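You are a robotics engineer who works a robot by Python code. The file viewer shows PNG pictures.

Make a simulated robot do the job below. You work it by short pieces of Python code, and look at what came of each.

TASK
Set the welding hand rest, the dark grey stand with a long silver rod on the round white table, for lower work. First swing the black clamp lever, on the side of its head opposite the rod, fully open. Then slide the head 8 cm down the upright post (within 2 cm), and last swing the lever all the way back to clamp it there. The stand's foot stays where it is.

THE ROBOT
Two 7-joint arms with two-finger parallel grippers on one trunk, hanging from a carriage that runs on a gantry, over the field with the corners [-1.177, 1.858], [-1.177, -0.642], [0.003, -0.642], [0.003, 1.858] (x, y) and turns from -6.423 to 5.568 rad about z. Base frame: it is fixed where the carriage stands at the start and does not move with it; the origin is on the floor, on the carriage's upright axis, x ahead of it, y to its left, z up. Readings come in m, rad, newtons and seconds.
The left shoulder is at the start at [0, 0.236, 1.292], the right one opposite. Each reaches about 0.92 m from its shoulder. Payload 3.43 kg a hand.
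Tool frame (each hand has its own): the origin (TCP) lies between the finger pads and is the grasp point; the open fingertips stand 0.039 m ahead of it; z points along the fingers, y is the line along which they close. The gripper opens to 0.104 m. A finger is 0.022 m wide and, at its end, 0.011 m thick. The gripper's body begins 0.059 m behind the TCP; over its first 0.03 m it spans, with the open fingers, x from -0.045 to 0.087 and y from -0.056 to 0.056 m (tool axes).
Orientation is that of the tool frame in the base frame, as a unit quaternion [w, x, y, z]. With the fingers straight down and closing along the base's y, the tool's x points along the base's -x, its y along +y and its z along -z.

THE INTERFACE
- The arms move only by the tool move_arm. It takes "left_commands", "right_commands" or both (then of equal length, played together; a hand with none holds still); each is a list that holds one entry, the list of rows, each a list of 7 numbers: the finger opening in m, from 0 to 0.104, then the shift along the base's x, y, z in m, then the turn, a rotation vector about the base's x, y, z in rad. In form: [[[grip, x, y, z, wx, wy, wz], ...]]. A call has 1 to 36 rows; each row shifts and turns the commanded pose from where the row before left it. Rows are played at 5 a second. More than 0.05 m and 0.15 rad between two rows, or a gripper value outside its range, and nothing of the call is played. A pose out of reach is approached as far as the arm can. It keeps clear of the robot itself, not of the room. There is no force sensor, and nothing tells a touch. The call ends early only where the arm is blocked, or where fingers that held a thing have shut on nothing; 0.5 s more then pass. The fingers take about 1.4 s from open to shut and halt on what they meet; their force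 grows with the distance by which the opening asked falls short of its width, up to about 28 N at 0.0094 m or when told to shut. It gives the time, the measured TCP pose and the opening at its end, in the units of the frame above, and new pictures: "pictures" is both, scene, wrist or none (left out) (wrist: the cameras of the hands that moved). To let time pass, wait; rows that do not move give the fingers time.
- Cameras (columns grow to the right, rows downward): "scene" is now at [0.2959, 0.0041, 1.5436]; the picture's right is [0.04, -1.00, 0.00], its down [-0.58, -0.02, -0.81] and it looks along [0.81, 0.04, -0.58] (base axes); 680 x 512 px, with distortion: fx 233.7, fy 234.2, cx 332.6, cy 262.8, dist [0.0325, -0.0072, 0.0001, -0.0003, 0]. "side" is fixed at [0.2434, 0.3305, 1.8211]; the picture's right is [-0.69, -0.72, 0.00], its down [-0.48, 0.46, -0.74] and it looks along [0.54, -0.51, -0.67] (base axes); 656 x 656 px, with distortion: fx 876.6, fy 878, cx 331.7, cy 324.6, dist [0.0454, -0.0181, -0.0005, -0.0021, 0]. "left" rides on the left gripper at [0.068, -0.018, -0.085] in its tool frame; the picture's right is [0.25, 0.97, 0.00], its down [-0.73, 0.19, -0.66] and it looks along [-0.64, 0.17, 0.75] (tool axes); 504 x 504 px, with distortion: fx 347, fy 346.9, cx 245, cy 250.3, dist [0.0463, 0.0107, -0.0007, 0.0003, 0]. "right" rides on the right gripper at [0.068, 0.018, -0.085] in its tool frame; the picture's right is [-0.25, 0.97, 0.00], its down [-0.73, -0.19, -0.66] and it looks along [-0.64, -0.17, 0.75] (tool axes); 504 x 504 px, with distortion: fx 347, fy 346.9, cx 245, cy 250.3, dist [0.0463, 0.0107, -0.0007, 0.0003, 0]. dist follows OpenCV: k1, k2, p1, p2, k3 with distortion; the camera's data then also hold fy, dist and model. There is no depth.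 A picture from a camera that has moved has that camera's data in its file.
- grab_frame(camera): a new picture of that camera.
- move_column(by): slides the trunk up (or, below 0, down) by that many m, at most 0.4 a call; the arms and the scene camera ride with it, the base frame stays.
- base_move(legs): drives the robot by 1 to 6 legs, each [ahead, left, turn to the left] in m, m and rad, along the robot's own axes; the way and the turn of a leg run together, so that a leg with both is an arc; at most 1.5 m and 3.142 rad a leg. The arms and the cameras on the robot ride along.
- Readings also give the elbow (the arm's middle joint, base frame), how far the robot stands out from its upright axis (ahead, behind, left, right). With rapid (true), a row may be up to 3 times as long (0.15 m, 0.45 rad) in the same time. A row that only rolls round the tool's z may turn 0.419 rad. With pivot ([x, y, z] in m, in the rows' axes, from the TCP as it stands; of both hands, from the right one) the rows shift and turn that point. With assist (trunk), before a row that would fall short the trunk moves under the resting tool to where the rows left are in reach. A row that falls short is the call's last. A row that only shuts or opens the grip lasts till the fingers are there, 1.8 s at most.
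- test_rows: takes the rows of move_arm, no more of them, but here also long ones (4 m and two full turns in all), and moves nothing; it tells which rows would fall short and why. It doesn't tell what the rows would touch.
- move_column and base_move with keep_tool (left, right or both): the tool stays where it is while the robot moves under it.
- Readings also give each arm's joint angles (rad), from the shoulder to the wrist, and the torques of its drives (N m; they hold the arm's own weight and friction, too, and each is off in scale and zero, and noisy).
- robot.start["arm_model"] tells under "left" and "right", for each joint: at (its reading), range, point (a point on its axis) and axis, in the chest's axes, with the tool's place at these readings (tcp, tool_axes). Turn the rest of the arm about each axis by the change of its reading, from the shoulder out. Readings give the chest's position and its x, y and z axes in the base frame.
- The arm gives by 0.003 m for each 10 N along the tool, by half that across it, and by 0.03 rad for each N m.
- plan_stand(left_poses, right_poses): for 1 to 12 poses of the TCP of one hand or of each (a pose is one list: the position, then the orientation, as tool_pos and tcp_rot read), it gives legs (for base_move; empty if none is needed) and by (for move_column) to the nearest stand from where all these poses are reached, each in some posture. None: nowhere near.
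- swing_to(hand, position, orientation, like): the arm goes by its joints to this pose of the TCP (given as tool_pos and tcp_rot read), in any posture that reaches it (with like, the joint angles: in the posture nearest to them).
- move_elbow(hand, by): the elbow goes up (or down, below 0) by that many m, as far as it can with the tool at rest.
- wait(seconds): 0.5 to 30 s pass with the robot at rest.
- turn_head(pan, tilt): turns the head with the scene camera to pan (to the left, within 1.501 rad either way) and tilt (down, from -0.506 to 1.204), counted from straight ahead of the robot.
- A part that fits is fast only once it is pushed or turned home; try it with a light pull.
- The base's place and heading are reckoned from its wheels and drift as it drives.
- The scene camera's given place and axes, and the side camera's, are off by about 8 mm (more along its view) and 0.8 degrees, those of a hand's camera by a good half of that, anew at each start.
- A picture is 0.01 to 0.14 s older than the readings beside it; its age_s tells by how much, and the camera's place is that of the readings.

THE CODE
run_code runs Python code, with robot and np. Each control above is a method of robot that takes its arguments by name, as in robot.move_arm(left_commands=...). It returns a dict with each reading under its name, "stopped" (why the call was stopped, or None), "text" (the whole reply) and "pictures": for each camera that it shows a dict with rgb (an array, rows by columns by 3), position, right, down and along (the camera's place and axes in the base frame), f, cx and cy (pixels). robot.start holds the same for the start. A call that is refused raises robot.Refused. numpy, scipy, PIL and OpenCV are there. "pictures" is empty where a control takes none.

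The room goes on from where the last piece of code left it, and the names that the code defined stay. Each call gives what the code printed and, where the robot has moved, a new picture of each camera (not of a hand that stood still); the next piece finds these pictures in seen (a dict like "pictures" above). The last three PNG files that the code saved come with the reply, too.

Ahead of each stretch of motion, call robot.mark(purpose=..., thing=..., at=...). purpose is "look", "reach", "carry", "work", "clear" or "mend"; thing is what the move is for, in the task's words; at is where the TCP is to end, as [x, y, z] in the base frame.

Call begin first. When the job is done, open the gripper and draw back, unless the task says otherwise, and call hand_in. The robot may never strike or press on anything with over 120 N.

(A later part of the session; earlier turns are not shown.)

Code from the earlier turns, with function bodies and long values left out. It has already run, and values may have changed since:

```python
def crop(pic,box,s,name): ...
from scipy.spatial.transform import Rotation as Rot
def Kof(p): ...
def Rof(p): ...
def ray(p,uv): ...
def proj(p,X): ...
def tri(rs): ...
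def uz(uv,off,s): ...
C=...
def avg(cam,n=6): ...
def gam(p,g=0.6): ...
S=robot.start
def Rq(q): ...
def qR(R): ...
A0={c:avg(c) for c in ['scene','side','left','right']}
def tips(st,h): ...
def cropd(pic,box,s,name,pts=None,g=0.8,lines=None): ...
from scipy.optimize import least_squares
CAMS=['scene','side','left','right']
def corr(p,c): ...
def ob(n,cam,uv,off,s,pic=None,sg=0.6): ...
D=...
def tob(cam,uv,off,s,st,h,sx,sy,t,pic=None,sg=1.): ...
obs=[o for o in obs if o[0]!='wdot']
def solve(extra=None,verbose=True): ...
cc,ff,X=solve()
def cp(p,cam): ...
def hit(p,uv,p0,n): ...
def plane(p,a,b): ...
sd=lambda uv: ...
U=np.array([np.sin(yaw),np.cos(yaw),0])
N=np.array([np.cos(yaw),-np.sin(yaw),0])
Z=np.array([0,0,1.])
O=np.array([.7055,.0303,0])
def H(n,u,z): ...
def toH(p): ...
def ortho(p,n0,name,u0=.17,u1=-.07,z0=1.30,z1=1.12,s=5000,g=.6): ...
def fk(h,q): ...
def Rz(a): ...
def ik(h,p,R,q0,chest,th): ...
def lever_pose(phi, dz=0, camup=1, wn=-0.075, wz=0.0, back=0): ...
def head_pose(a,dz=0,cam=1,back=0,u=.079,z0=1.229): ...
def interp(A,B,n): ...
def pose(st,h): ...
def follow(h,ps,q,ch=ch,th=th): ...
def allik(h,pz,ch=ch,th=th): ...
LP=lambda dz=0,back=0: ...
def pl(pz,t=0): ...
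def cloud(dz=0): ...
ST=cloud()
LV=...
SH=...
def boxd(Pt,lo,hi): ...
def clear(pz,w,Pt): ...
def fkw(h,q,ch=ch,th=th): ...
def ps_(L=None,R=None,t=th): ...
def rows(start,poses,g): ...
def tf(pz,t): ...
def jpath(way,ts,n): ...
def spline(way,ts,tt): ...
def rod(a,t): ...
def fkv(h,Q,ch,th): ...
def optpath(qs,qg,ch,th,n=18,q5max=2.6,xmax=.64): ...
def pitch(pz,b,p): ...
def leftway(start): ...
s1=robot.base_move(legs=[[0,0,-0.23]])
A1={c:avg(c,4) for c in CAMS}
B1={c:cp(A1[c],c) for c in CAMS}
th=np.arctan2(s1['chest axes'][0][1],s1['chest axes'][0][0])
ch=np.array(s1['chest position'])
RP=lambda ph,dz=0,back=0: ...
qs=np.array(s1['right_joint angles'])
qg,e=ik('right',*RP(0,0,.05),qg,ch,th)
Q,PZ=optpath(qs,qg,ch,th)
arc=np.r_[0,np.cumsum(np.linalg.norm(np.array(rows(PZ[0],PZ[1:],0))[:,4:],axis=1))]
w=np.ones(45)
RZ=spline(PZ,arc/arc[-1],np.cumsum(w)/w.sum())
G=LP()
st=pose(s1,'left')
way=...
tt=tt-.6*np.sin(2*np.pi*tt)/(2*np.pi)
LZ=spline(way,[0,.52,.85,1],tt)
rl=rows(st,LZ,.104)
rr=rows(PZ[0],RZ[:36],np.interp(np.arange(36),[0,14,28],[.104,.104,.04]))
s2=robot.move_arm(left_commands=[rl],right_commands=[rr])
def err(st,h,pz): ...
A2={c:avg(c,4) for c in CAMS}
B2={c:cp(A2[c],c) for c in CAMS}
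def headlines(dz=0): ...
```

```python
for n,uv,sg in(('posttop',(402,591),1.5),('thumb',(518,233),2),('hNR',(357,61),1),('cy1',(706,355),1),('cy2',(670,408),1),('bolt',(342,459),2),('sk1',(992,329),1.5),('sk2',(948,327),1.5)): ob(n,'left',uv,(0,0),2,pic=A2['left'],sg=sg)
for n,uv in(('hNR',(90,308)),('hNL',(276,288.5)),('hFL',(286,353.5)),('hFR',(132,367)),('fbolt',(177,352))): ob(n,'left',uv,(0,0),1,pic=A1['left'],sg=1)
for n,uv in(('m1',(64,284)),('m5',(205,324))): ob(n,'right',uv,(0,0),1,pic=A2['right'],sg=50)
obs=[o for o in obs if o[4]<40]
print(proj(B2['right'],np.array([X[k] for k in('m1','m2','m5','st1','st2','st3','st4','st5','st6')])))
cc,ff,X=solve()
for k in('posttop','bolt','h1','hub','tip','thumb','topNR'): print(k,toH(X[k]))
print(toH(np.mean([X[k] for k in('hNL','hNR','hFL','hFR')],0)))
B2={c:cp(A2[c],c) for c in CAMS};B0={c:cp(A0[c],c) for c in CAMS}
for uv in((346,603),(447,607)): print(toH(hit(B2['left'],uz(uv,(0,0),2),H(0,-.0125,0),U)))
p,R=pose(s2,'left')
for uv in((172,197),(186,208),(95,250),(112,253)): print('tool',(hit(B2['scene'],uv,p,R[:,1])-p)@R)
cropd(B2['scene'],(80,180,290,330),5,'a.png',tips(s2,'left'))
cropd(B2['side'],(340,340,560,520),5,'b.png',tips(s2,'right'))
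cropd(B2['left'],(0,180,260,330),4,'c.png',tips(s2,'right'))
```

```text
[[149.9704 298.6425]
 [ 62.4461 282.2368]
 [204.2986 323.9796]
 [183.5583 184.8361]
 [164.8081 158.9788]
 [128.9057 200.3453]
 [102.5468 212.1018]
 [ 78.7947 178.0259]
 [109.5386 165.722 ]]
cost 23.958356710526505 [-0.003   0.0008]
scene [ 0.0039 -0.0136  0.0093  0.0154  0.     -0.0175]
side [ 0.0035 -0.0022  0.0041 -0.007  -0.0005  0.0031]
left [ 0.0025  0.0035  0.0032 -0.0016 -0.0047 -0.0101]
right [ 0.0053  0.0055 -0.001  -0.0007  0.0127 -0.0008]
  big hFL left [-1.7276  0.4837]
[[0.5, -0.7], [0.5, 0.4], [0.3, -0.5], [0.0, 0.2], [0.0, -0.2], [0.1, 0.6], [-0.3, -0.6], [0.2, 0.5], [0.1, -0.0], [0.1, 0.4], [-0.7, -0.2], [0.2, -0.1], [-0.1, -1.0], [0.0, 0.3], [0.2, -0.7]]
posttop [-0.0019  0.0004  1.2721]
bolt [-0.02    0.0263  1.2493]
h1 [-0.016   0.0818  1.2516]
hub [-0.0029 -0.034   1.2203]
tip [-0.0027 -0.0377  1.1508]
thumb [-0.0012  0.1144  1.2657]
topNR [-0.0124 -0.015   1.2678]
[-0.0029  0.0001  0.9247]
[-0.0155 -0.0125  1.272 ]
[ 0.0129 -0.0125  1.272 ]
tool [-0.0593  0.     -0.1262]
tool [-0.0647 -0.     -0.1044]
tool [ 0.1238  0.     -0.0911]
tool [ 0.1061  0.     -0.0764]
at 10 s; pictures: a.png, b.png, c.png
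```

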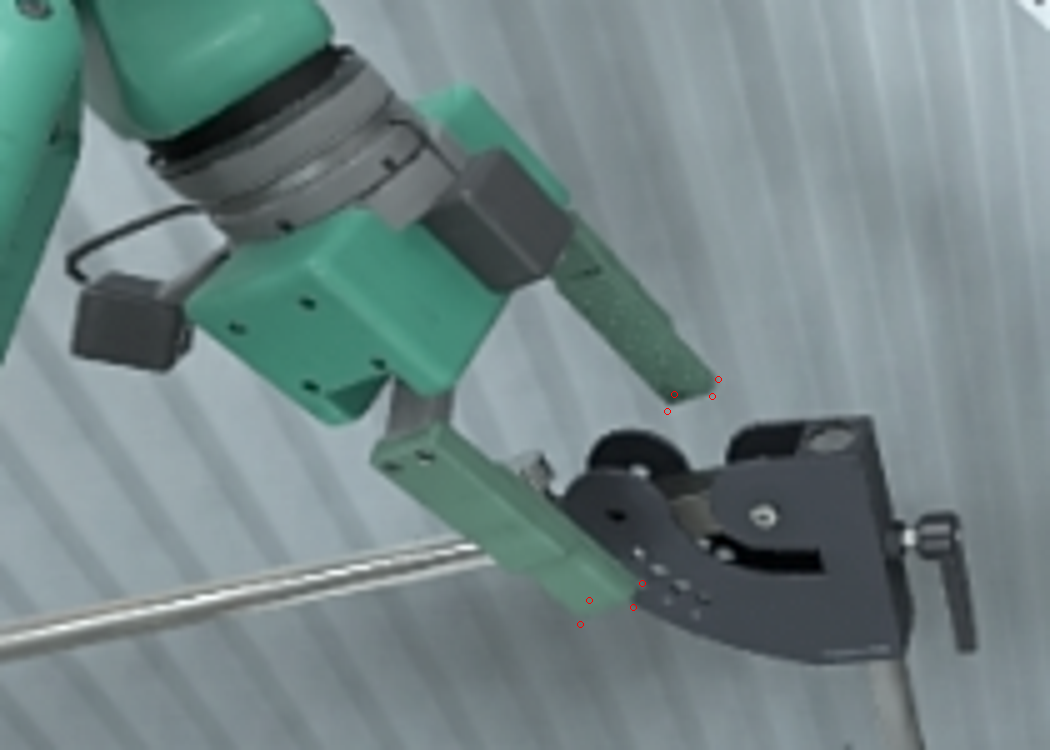

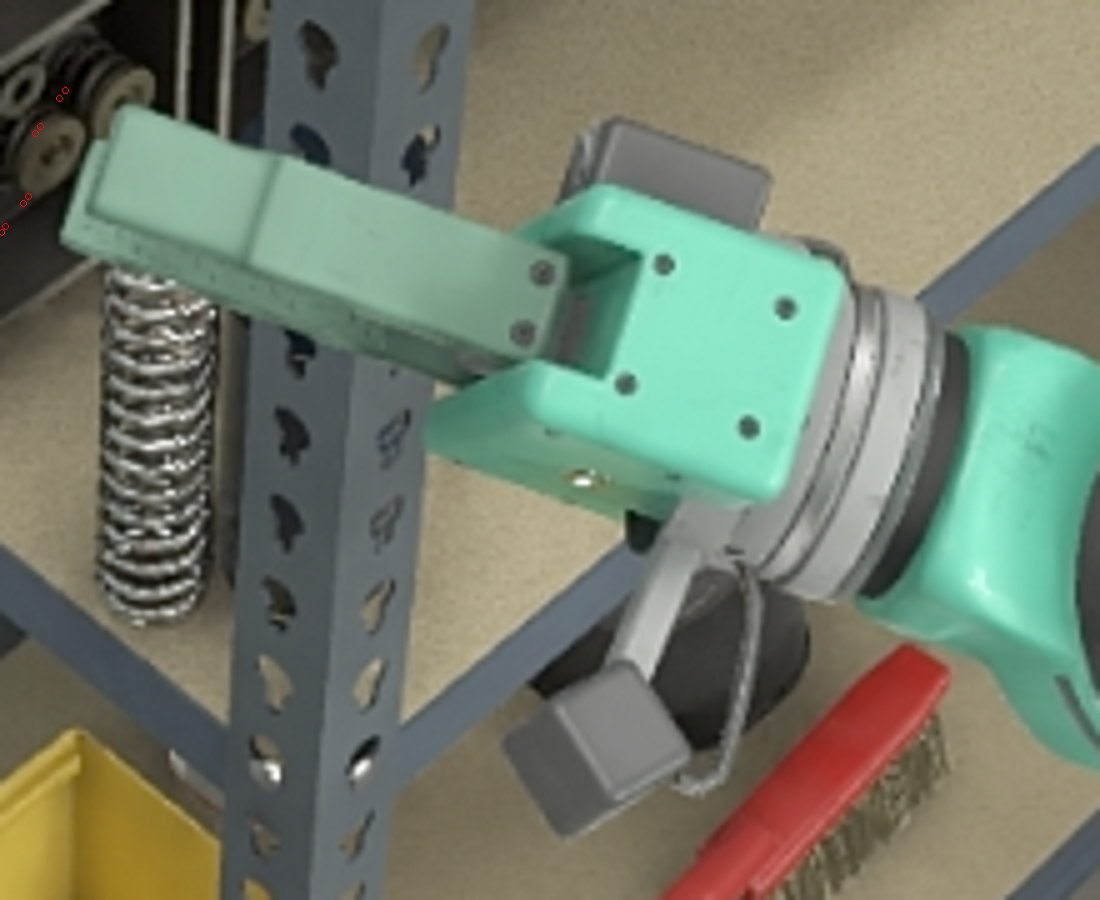

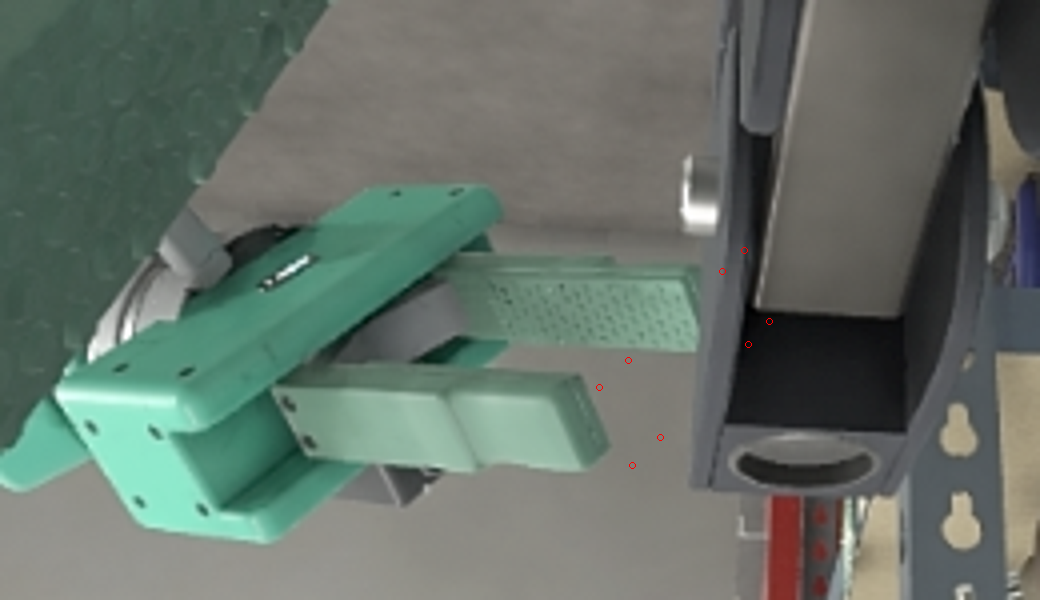

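```python
g=robot.grab_frame(camera='right');print(g['text'])
p,R=pose(s2,'right');print((A2['right']['position']-p)@R, (B2['right']['position']-p)@R)
p0,R0=pose(S,'right');print((A0['right']['position']-p0)@R0)
cropd(B2['right'],(0,0,504,504),2,'a.png',np.r_[tips(s2,'right'),[X[k] for k in('m1','m2','m5','st1','st2','st3','st4','st5','st6')]])
def body(st,h):
    p,R=pose(st,h);return np.array([p+R@np.array([sx*.025,sy*.056,z]) for sx in(-1,1) for sy in(-1,1) for z in(-.059,)]+[p-.2145*R[:,2],p-.1445*R[:,2]])
cropd(B2['side'],(340,340,656,520),4,'b.png',np.r_[tips(s2,'right'),body(s2,'right')])
cropd(B2['scene'],(300,280,460,430),6,'c.png',np.r_[tips(s2,'right'),body(s2,'right')])
```

```text
taken
[ 0.0665  0.0183 -0.0866] [ 0.0619  0.0225 -0.0909]
[ 0.0679  0.0165 -0.0824]
at 10 s; pictures: a.png, b.png, c.png
```

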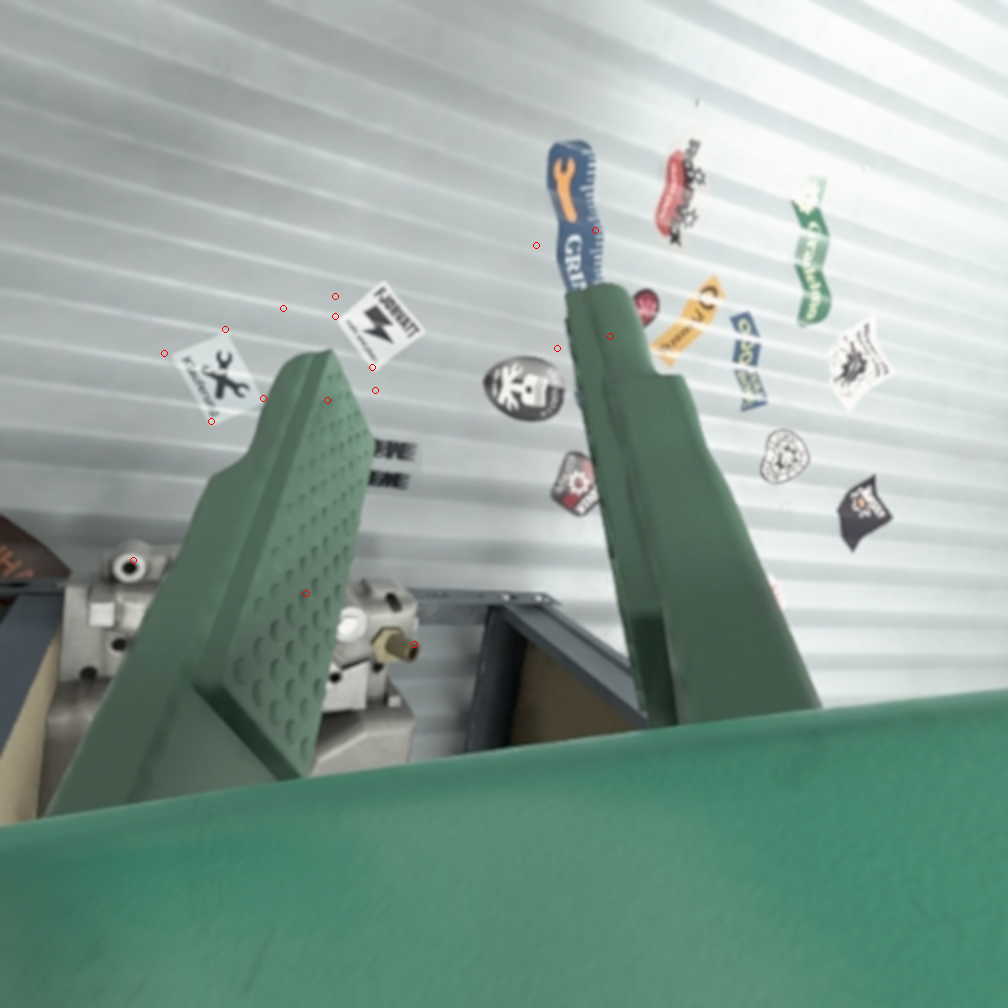

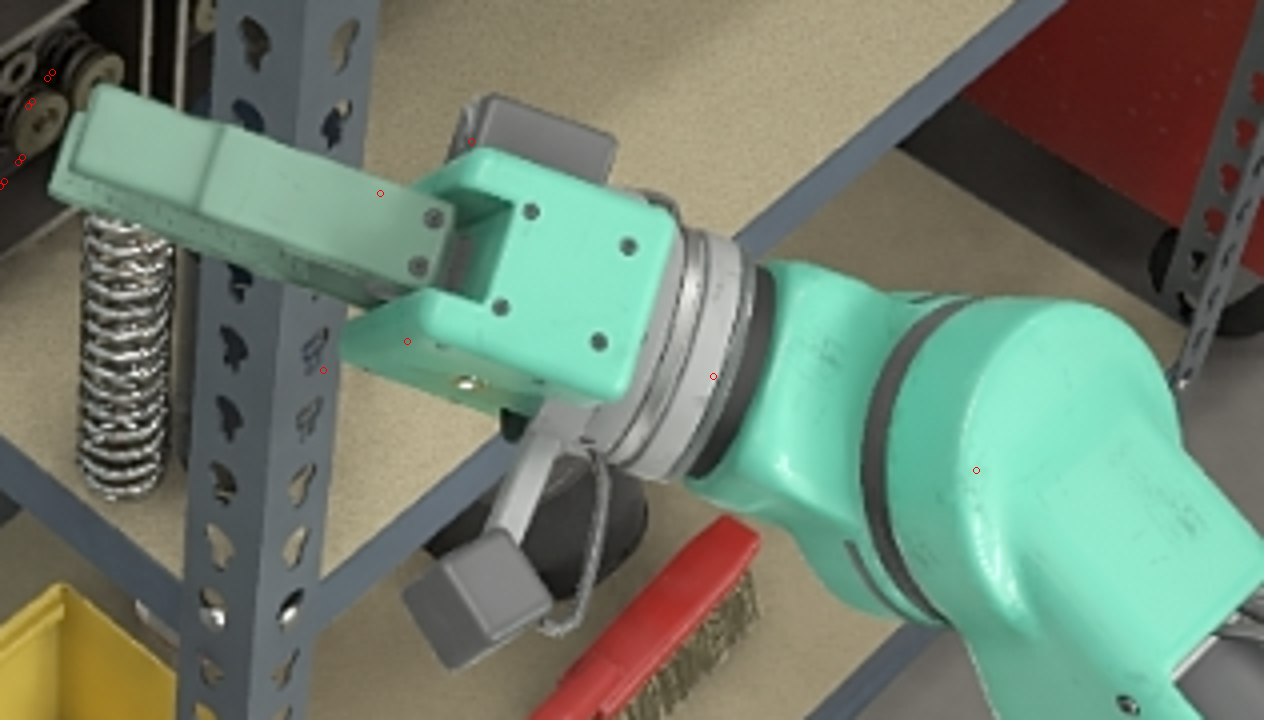

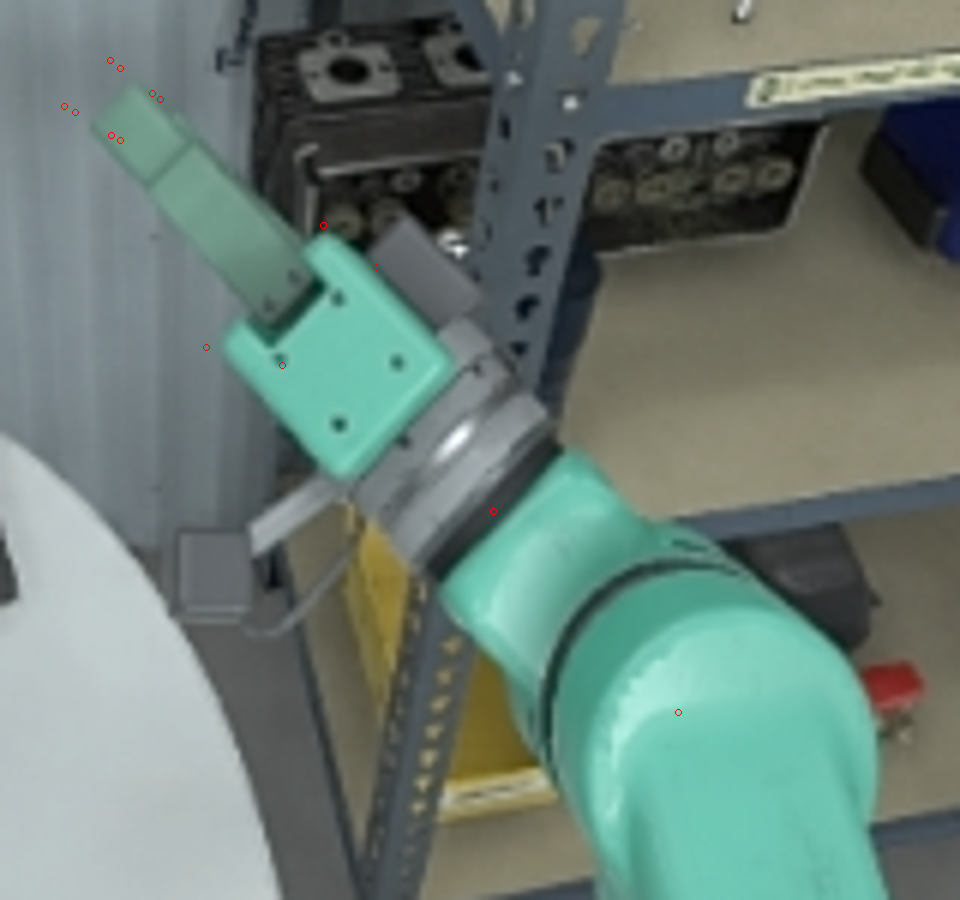

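```python
for h in('left','right'):
    for st,A in((S,A0),(s1,A1),(s2,A2)):
        p,R=pose(st,h);Rc=R.T@Rof(A[h])
        t=np.arctan2(st['chest axes'][0][1],st['chest axes'][0][0])
        print(h,(A[h]['position']-p)@R,Rot.from_matrix(Rc).as_rotvec(),'fk-read',fkw(h,st[h+'_joint angles'],np.array(st['chest position']),t)[0]-p)
    print(seen[h]['position'] if h in seen else None,A2[h]['position'])
# hand camera in the tool frame from the open fingertips
NOM={}
for h,sy in(('left',-1),('right',1)):
    Rm=Rot.from_matrix([pose(st,h)[1].T@Rof(A[h]) for st,A in((S,A0),(s1,A1),(s2,A2))]).mean().as_matrix()
    q=dict(A0[h]);q['position']=np.array([.068,sy*.018,-.085]);q['right'],q['down'],q['along']=Rm.T;NOM[h]=q
FT={'left':(((193,203),1,-1),((196,318),-1,-1),((765,354),1,1),((712,441),-1,1)),'right':(((188,355),1,-1),((242,440),-1,-1),((743,218),1,1),((742,328),-1,1))}
HC={}
for h in FT:
    def r(c):
        q=corr(NOM[h],c);return np.r_[np.ravel([proj(q,[sx*.011,sy*.052,.039])[0]-uz(uv,(0,0),2) for uv,sx,sy in FT[h]]),c/(.55*np.array([.008,.008,.012,.014,.014,.014]))]
    s=least_squares(r,np.zeros(6));HC[h]=s.x;print(h,s.x,s.fun[:8])
q=corr(NOM['right'],HC['right'])
for uv,x in(((332,350),.011),((374,436),-.011),((567,293),.011),((226,686),.011),((312,775),-.011),((942,470),.011),((2,640),.011)): print(hit(q,uz(uv,(0,0),2),[x,0,0],[1,0,0]))
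```

```text
left [ 0.0661 -0.018  -0.0845] [-0.6077 -0.4693  1.2532] fk-read [ 0.0012 -0.0003 -0.0001]
left [ 0.0684 -0.0179 -0.084 ] [-0.6099 -0.4703  1.2567] fk-read [ 0.0001 -0.0013 -0.0013]
left [ 0.067  -0.0165 -0.085 ] [-0.6057 -0.4727  1.2553] fk-read [-0.0002 -0.0004  0.0002]
[0.6931 0.2103 1.3362] [0.6931 0.2103 1.3362]
right [ 0.0679  0.0165 -0.0824] [-0.5006 -0.6542  1.7403] fk-read [ 0.001  -0.0004 -0.0013]
right [ 0.0693  0.0178 -0.0853] [-0.5031 -0.6528  1.7369] fk-read [-0.0007  0.      0.0008]
right [ 0.0665  0.0183 -0.0866] [-0.5036 -0.6488  1.7372] fk-read [-0.0013 -0.0012  0.0011]
[ 0.55  -0.12   1.137] [ 0.55  -0.12   1.137]
left [ 0.0016  0.0018  0.0086 -0.0034  0.0008 -0.0089] [ 0.2563 -1.1022  0.191   1.8467  0.1438 -1.2172 -0.685   0.7143]
right [ 0.0044  0.0013  0.0053 -0.0047  0.0061 -0.0014] [ 0.0318 -0.9812  0.6946  1.1147 -0.7211 -1.418   0.248   1.6062]
[ 0.011  -0.0201  0.0263]
[-0.011  -0.0213  0.0308]
[0.011  0.0212 0.0265]
[ 0.011  -0.0191 -0.0415]
[-0.011  -0.02   -0.0397]
[ 0.011   0.0523 -0.0296]
[ 0.011  -0.0516 -0.0293]
at 10 s; pictures: none, as the robot has not moved
```

```python
tipz=lambda w:.039-.18*(.104-w)
def tips(st,h):
    p,R=pose(st,h);w=st[h+'_gripper_width']
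    return np.array([p+R@np.array([sx*.011,sy*(w/2+t),tipz(w)]) for sy in(-1,1) for sx,t in((-1,0),(1,0),(1,.011),(-1,.011))])
print(np.c_[(proj(B2['left'],tips(s2,'right'))-[0,180])*4,(proj(B2['side'],tips(s2,'right'))-[340,340])*5,(proj(B2['scene'],tips(s2,'right'))-[300,280])*6,(proj(B2['scene'],tips(s2,'left'))-[80,180])*5].round())
cropd(B2['side'],(340,340,440,420),10,'b.png',tips(s2,'right'))
cropd(B2['left'],(100,230,200,310),10,'c.png',tips(s2,'right'))
cropd(B2['scene'],(170,240,350,320),7,'a.png',np.r_[tips(s2,'right'),tips(s2,'left')])
```

```text
[[711. 341.  91. 143. 170. 112. 640. 582.]
 [684. 270.  57. 244. 128. 154. 588. 598.]
 [708. 248.  51. 249. 137. 159. 578. 622.]
 [733. 319.  86. 150. 178. 118. 631. 606.]
 [621. 433. 113. 116. 139.  88. 710. 395.]
 [589. 357.  77. 221.  94. 133. 666. 409.]
 [559. 384.  83. 215.  83. 127. 673. 393.]
 [593. 461. 119. 108. 129.  80. 717. 378.]]
at 10 s; pictures: b.png, c.png, a.png
```

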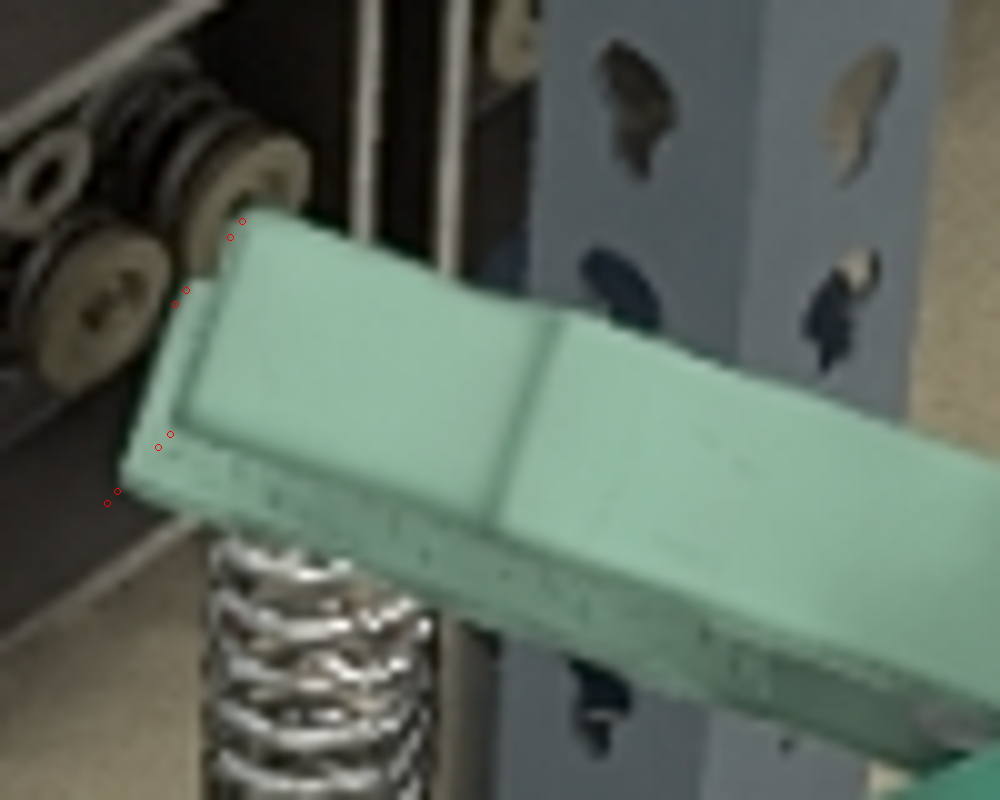

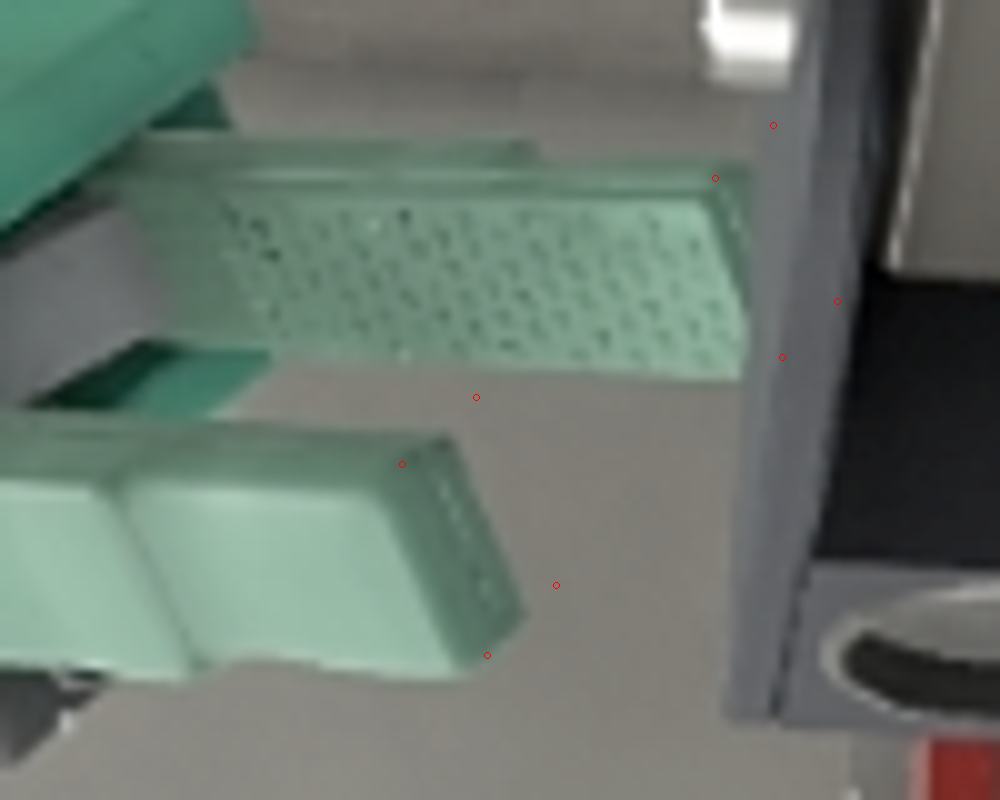

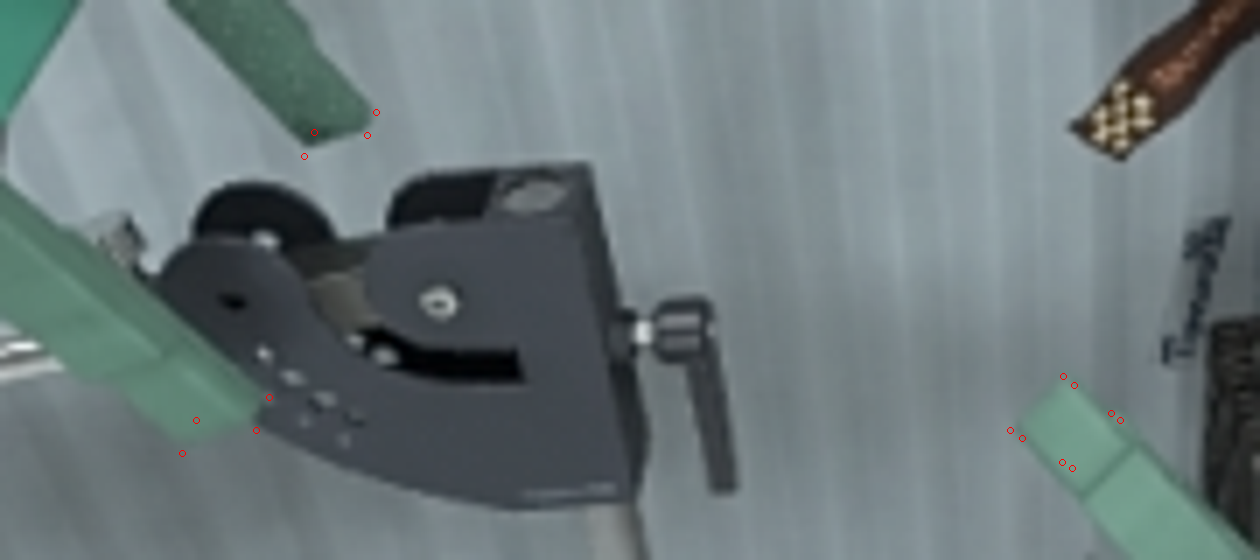

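```python
STS=[(S,A0),(s1,A1),(s2,A2)]
def sidx(pic,cam): return [i for i,(st,A) in enumerate(STS) if A[cam] is pic][0]
OB=[(n,cam,sidx(p,cam),uv,sg) for n,cam,p,uv,sg in obs]
TB=[]
def tb(cam,i,uv,off,s,h,sx,sy,t,sg=1.): TB.append((cam,i,np.array(uz(uv,off,s)),sg,h,sx,sy,t))
def o2(n,cam,i,uv,off,s,sg=1.): OB.append((n,cam,i,np.array(uz(uv,off,s)),sg))
for h in FT:
    for uv,sx,sy in FT[h]: tb(h,0,uv,(0,0),2,h,sx,sy,0,1.3)
for uv,sx,sy in(((332,350),1,-1),((374,436),-1,-1),((567,293),1,1)): tb('right',2,uv,(0,0),2,'right',sx,sy,0,1.5)
tb('side',0,(755,383),(480,470),8,'right',1,-1,0);tb('side',0,(265,870),(480,470),8,'right',1,1,.010);tb('side',0,(143,772),(480,470),8,'right',-1,1,.010)
tb('scene',0,(238,795),(410,395),12,'right',1,1,0,.7);tb('scene',0,(143,635),(410,395),12,'right',-1,1,.010);tb('scene',0,(618,790),(220,375),12,'left',1,-1,0,.7);tb('scene',0,(705,655),(220,375),12,'left',-1,-1,.010)
tb('side',2,(248,202),(340,340),10,'right',-1,1,.011);tb('side',2,(117,482),(340,340),10,'right',1,-1,.011);tb('side',2,(192,282),(340,340),10,'right',-1,-1,0)
tb('left',2,(700,200),(100,230),10,'right',1,-1,0);tb('left',2,(452,435),(100,230),10,'right',1,1,0);tb('left',2,(528,612),(100,230),10,'right',-1,1,0)
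tb('scene',2,(310,150),(170,240),7,'left',1,1,0,.7);tb('scene',2,(368,130),(170,240),7,'left',-1,1,0,.7);tb('scene',2,(184,450),(170,240),7,'left',1,-1,.011,.7)
tb('scene',2,(1066,376),(170,240),7,'right',-1,1,.011,.7);tb('scene',2,(1015,424),(170,240),7,'right',1,1,.011,.7)
for n,uv in(('bolt',(437,303)),('posttop',(530,193)),('h1',(233,301)),('hub',(683,328)),('sk1',(1068,127)),('sk2',(1121,162))): o2(n,'scene',2,uv,(170,240),7,.6)
for n,uv in(('m2',(129,568)),('m5',(412,652)),('st1',(376,373)),('st2',(338,322)),('st3',(264,402)),('st4',(213,425)),('st5',(170,356)),('st6',(226,332))): o2(n,'right',2,uv,(0,0),2,1.)
def fproj(p,pos,R,Xw):
    x,y,z=(Xw-pos)@R;x/=z;y/=z;k1,k2,p1,p2,_=p['dist'];r2=x*x+y*y;f=1+k1*r2+k2*r2*r2
    return np.array([(x*f+2*p1*x*y+p2*(r2+2*x*x))*p['f']+p['cx'],(y*f+p1*(r2+2*y*y)+2*p2*x*y)*p['fy']+p['cy']])
def toolest(st,pic,h):
    p,R=pose(st,h);R2=Rof(corr(pic,np.zeros(6)))@Rof(NOM[h]).T;Rm=Rot.from_matrix([R,R2]).mean().as_matrix()
    return (p+pic['position']-Rm@NOM[h]['position'])/2,Rm
def solve2():
    names=sorted({o[0] for o in OB});ns=len(STS)
    X0=[X[n] if n in X else tri([ray(cp(STS[o[2]][1][o[1]],o[1]),o[3]) for o in OB if o[0]==n])[0] for n in names]
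    TE={(i,h):toolest(st,A[h],h) for i,(st,A) in enumerate(STS) for h in('left','right')}
    def unpack(x): return {c:x[6*i:6*i+6] for i,c in enumerate(CAMS)},x[24:27],x[27:27+18*ns].reshape(ns,3,6),dict(zip(names,x[27+18*ns:].reshape(-1,3)))
    def res(x):
        cc,f,dl,X=unpack(x);r=[];T={};Cm={}
        for i,(st,A) in enumerate(STS):
            for j,h in enumerate(('left','right')):
                p,R=TE[i,h];p=p+dl[i,j,:3];R=Rot.from_rotvec(dl[i,j,3:]).as_matrix()@R;T[i,h]=p,R
                q=corr(NOM[h],cc[h]);Cm[i,h]=p+R@q['position'],R@Rof(q)
            q=corr(A['scene'],cc['scene']+dl[i,2]);Cm[i,'scene']=q['position'],Rof(q)
            q=corr(A0['side'],cc['side']);Cm[i,'side']=q['position'],Rof(q)
        for n,cam,i,uv,sg in OB: r.append((fproj(A0[cam],*Cm[i,cam],X[n])-uv)/sg)
        for cam,i,uv,sg,h,sx,sy,t in TB:
            p,R=T[i,h];w=STS[i][0][h+'_gripper_width']
            r.append((fproj(A0[cam],*Cm[i,cam],p+R@np.array([sx*.0108,sy*(w/2+t+f[1]),tipz(w)+f[0]-f[2]*(.104-w)]))-uv)/sg)
        for c in CAMS: r.append(cc[c]/((1 if c in('scene','side') else .55)*np.array([.008,.008,.012,.014,.014,.014])))
        r.append(f/[.0015,.0007,.05]);r.append((dl/np.array([.0008]*3+[.002]*3)).ravel())
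        zs=np.array([X[k][2] for k in('hNR','hFR','hFL','hNL')]);r.append((zs-zs.mean())/.001);r.append((X['rv1'][:2]-X['rv3'][:2])/.002)
        r.append((np.mean([X[k] for k in('hNR','hFR','hFL','hNL')],0)-X['posttop'])[:2]/.001)
        return np.concatenate(r)
    s=least_squares(res,np.r_[np.zeros(27+18*ns),np.ravel(X0)],loss='soft_l1',x_scale=.01)
    cc,f,dl,Xn=unpack(s.x);print('cost',s.cost,f,np.abs(dl).max((0,1)))
    for c in CAMS: print(c,cc[c])
    for i,o in enumerate(OB):
        if np.abs(s.fun[2*i:2*i+2]).max()>1.7: print('  big',o[:3],s.fun[2*i:2*i+2]*o[4])
    return cc,f,dl,Xn
cc,ff,dl,X=solve2()
for k in('posttop','bolt','h1','hub','tip','thumb','topNR','hNR'): print(k,toH(X[k]))
print(toolest(s2,A2['left'],'left')[0]+dl[2,0,:3]-LZ[-1][0],toolest(s2,A2['right'],'right')[0]+dl[2,1,:3]-RZ[35][0])
```

```text
cost 25.46442669256915 [-0.0003  0.0011 -0.0004] [0.0001 0.0008 0.0003 0.0006 0.0004 0.0011]
scene [ 0.0037 -0.0113  0.0095  0.0172  0.0011 -0.0148]
side [ 0.0049 -0.0002  0.0037 -0.0058 -0.0015  0.0058]
left [ 0.0022  0.0031  0.0059 -0.0002 -0.0024 -0.01  ]
right [ 0.0039  0.0026  0.0023 -0.0015  0.01   -0.0027]
posttop [-0.0015 -0.      1.2702]
bolt [-0.0199  0.026   1.2475]
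h1 [-0.0152  0.0814  1.2491]
hub [-0.0029 -0.0344  1.2189]
tip [-0.0022 -0.0382  1.1486]
thumb [-0.0016  0.1141  1.2647]
topNR [-0.0122 -0.0155  1.266 ]
hNR [-0.0225 -0.075   0.9219]
[-0.0008 -0.0016 -0.001 ] [-0.0014 -0.0013  0.0009]
at 10 s; pictures: none, as the robot has not moved
```

```python
O=O-.0017*N-.0003*U;HUBZ=1.2178;CZ=.008
ST=cloud(.0035)
LP=lambda dz=0,back=0: head_pose(np.radians(20),dz=dz,cam=-1,back=back,u=.069,z0=1.232)
GL=(LP()[0]+.0007*N,LP()[1])
def ease(A,B,n):
    rv=Rot.from_matrix(B[1]@A[1].T).as_rotvec();t=np.arange(1,n+1)/n;t=t-.7*np.sin(2*np.pi*t)/(2*np.pi)
    return [(A[0]+(B[0]-A[0])*s,Rot.from_rotvec(rv*s).as_matrix()@A[1]) for s in t]
L3=ease(LZ[-1],GL,9)
dR=RP(0,0,.055)[0]-RZ[-1][0]
R3=[(p+dR*(i+1)/9,R) for i,(p,R) in enumerate(RZ[36:])]
gl=np.linspace(.104,.05,9)
print([clear(p,g,ST).round(3).tolist() for p,g in zip(L3,gl)][-3:],min(clear(p,.04,np.r_[ST,LV]).min() for p in R3))
rl=rows(LZ[-1],L3,gl);rr=rows(RZ[35],R3,.04)
t=robot.test_rows(left_commands=[rl],right_commands=[rr]);print(t['text'])
if t['text']=='every row is in reach':
    s3=robot.move_arm(left_commands=[rl],right_commands=[rr]);print(s3['text'])
    CL,CR=L3[-1],R3[-1]
    print(err(s3,'left',CL),err(s3,'right',CR))
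    A3={c:avg(c,4) for c in CAMS}
    def mk(st,A):
        B={c:cp(A[c],c) for c in('scene','side') if c in A}
        for h in('left','right'):
            if h not in A: continue
            p,R=toolest(st,A[h],h);q=corr(NOM[h],cc[h]);b=dict(A[h]);b['position']=p+R@q['position'];b['right'],b['down'],b['along']=(R@Rof(q)).T;B[h]=b
        return B
    B3=mk(s3,A3)
    def levlines(ph=0,dz=0,hw=.006):
        ph=np.radians(ph);e=-Z*np.cos(ph)+N*np.sin(ph);t=np.cross(e,U);c=lambda u:H(0,u,HUBZ+dz)
        L=[[c(u)+.0105*(N*np.cos(a)+Z*np.sin(a)) for a in np.linspace(0,6.283,25)] for u in(-.026,-.042)]
        return L+[[c(u)+r*e+s*hw*t for r,s in((.01,1),(.067,1),(.067,-1),(.01,-1))] for u in(-.034,-.042)]
    cropd(B3['left'],(0,0,504,504),2,'a.png',[X[k] for k in('posttop','bolt','thumb')],lines=headlines(.0035))
    cropd(B3['right'],(0,0,504,504),2,'b.png',np.r_[tips(s3,'right'),[X[k] for k in('bolt','h1')]],lines=levlines(),g=.6)
```

```text
[[0.016, 0.017, 0.069], [0.013, 0.013, 0.065], [0.01, 0.011, 0.063]] 0.022494031181295903
every row is in reach
time: 11.9
left_tool_pos: [0.7093, 0.0979, 1.2314]
left_tcp_rot: [0.117, 0.723, 0.669, -0.127]
left_gripper_width: 0.0504
left_joint angles: [0.138, 1.293, 0.463, 0.258, 2.443, 2.616, 0.663]
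left_joint torques: [0.8, 38.23, 20.32, 5.47, 0.48, 0.24, -0.02]
left_elbow: [0.3573, 0.2026, 1.3068]
right_tool_pos: [0.6755, -0.0645, 1.185]
right_tcp_rot: [0.529, -0.431, 0.637, 0.358]
right_gripper_width: 0.0402
right_joint angles: [-0.18, 0.995, -0.093, 1.035, 1.742, -1.59, -0.667]
right_joint torques: [1.05, 23.29, 17.76, 10.83, 1.28, 0.97, -0.02]
right_elbow: [0.2339, -0.2432, 1.1236]
left joints allow a turn about the tool's z of: [3.665, -2.443]
right joints allow a turn about the tool's z of: [3.665, -2.269]
trunk travel left (down, up): [-0.3, 0.34]
robot x, y, heading: [0.0002, 0.0015, -0.225]
stands out: [0.724, 0.094, 0.384, 0.318]
chest position: [-0.001, -0.0004, 1.284]
chest axes: [[0.9742, -0.2259, 0.0001], [0.2259, 0.9742, 0.0001], [-0.0001, -0.0001, 1.0]]
head pan, tilt: [0.044, 0.62]
(array([-0.0004, -0.001 , -0.0006]), array([ 0.002 ,  0.0006, -0.0022])) (array([-0.0012,  0.    , -0.0005]), array([ 0.0048, -0.0018, -0.002 ]))
at 12 s; pictures: scene, right, left, side, a.png, b.png
```

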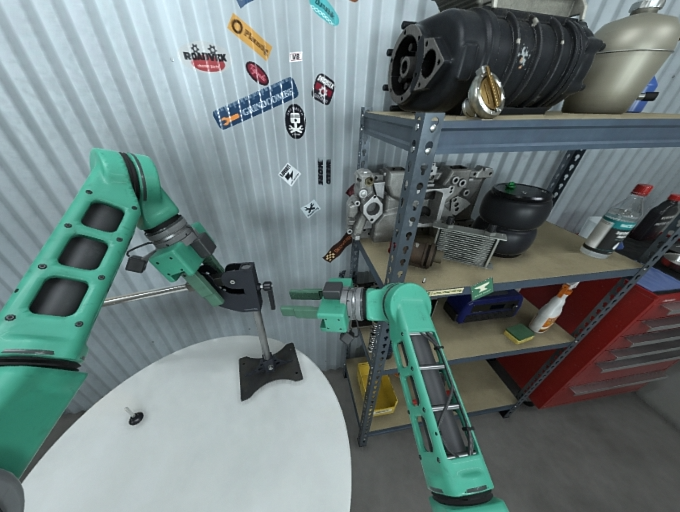

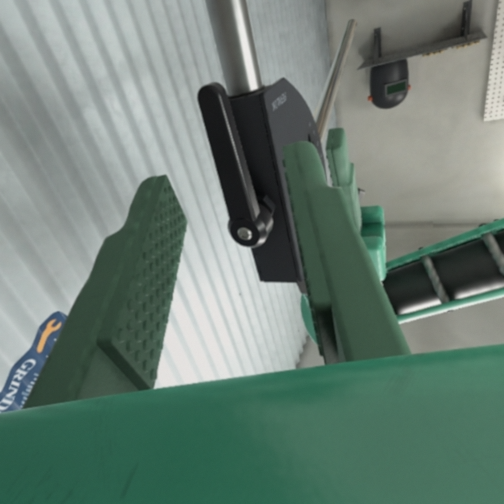

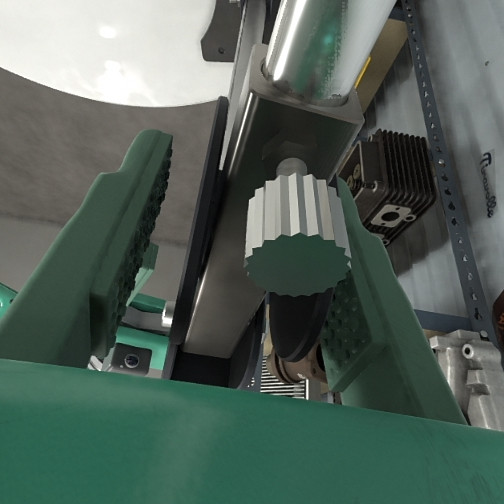

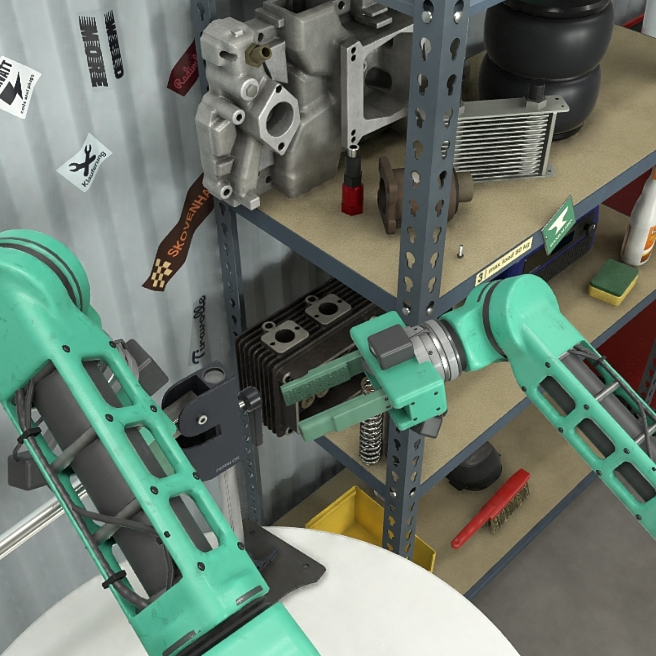

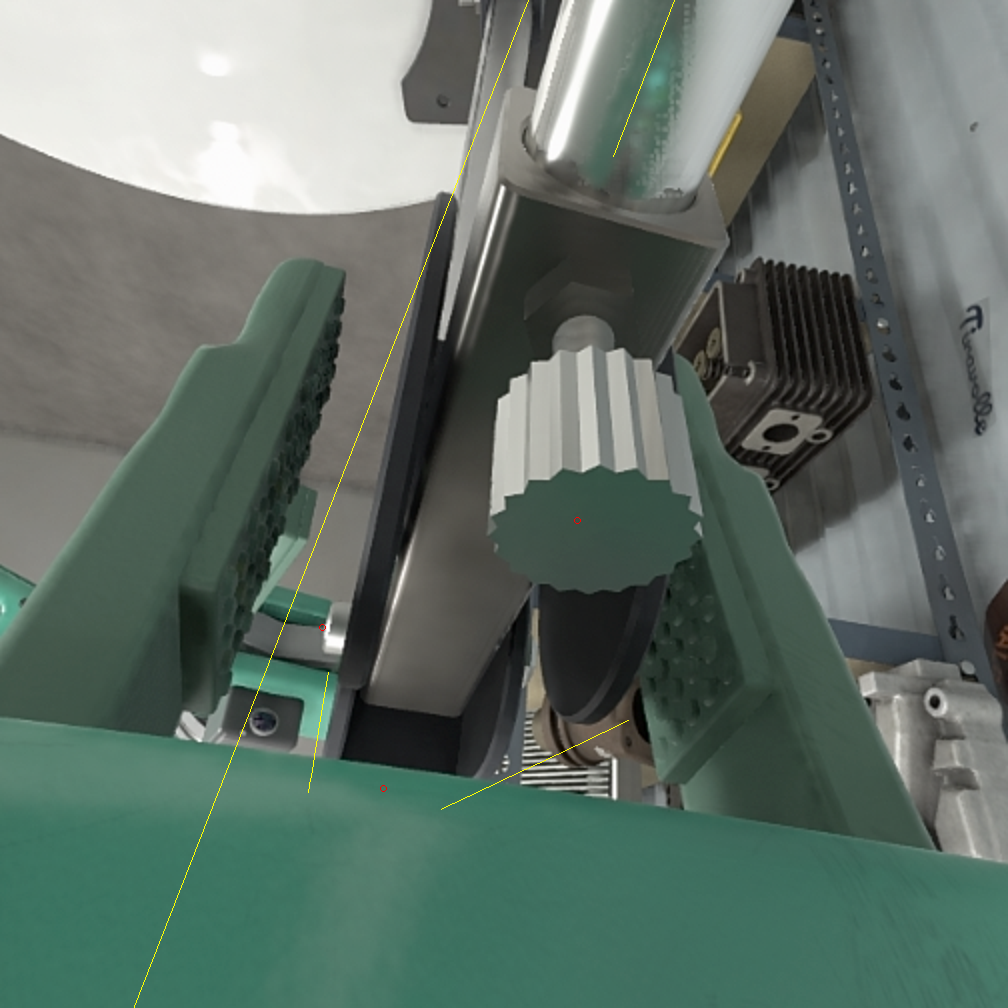

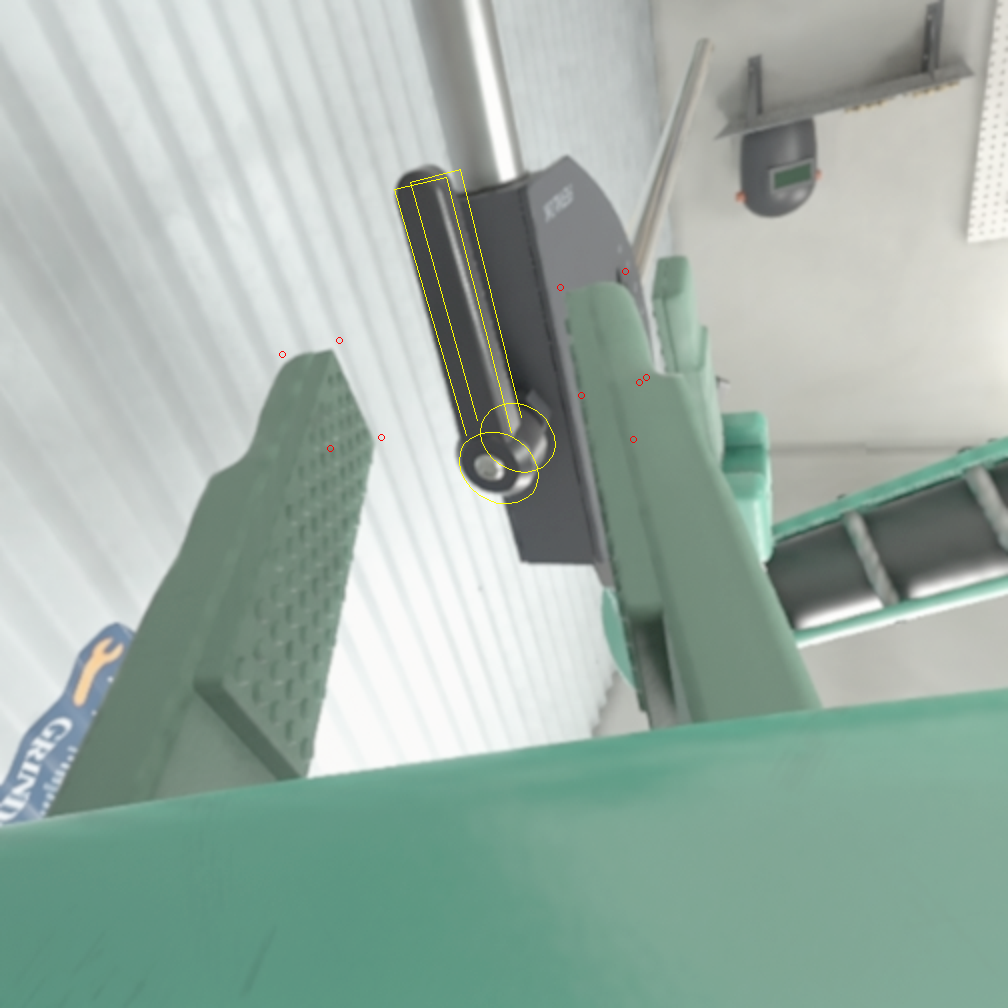

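```python
STS.append((s3,A3))
for n,uv,sg in(('thumb',(596,530),2.5),('bolt',(326,632),2),('hNR',(443,101),1),('cy1',(779,432),1),('m2',(935,702),1)): o2(n,'left',3,uv,(0,0),2,sg)
tb('left',3,(345,271),(0,0),2,'left',1,-1,0,1.5)
o2('hubscr','right',3,(487,468),(0,0),2,1);o2('hubscr','scene',0,(618,548),(305,250),15,.5);o2('hubscr','scene',1,(432,292),(200,240),6,.5)
o2('rodend','right',3,(705,43),(0,0),2,1);o2('rodend','scene',0,(55,181),(110,250),5,1)
cc,ff,dl,X=solve2()
for k in('posttop','bolt','h1','hub','hubscr','tip','thumb','rodend'): print(k,toH(X[k]))
for j,h in enumerate(('left','right')):
    p,R=toolest(s3,A3[h],h);print(h,toH(p+dl[3,j,:3]),p+dl[3,j,:3]-(CL,CR)[j][0],R[:,1]@np.c_[N,U,Z])
B3=mk(s3,A3)
cropd(B3['right'],(170,60,330,300),5,'b.png',[X['hubscr']],g=.5)
for uv in((396,192),(447,178),(462,430),(508,420),(420,168)): print(toH(hit(B3['right'],uz(uv,(0,0),2),H(0,-.042,0),U)))
```

```text
cost 27.65113891462188 [0.0001 0.0011 0.0025] [0.0005 0.0008 0.0002 0.0009 0.0007 0.0012]
scene [ 0.0035 -0.0116  0.0096  0.0173  0.0018 -0.0148]
side [ 0.004  -0.0003  0.0035 -0.0059 -0.0005  0.0062]
left [ 0.0021  0.0026  0.0064 -0.0012 -0.0019 -0.0101]
right [ 0.004   0.0022  0.0028 -0.0024  0.0098 -0.0031]
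posttop [0.0005 0.0003 1.27  ]
bolt [-0.0178  0.0263  1.2475]
h1 [-0.013   0.0818  1.249 ]
hub [-0.0008 -0.0341  1.2187]
hubscr [ 0.0027 -0.0423  1.2169]
tip [-0.0001 -0.0379  1.1483]
thumb [0.0006 0.1146 1.2646]
rodend [-0.0003  0.5201  1.153 ]
left [0.0001 0.0676 1.2311] [-0.0007 -0.0014 -0.0009] [ 1.     -0.0012 -0.0005]
right [-0.0207 -0.097   1.1855] [-0.001  -0.0005  0.    ] [-0.9536  0.3012  0.    ]
[ 0.0058 -0.042   1.1513]
[-0.0061 -0.042   1.151 ]
[ 0.0067 -0.042   1.206 ]
[-0.006  -0.042   1.2043]
[-0.001  -0.042   1.1481]
at 12 s; pictures: b.png
```

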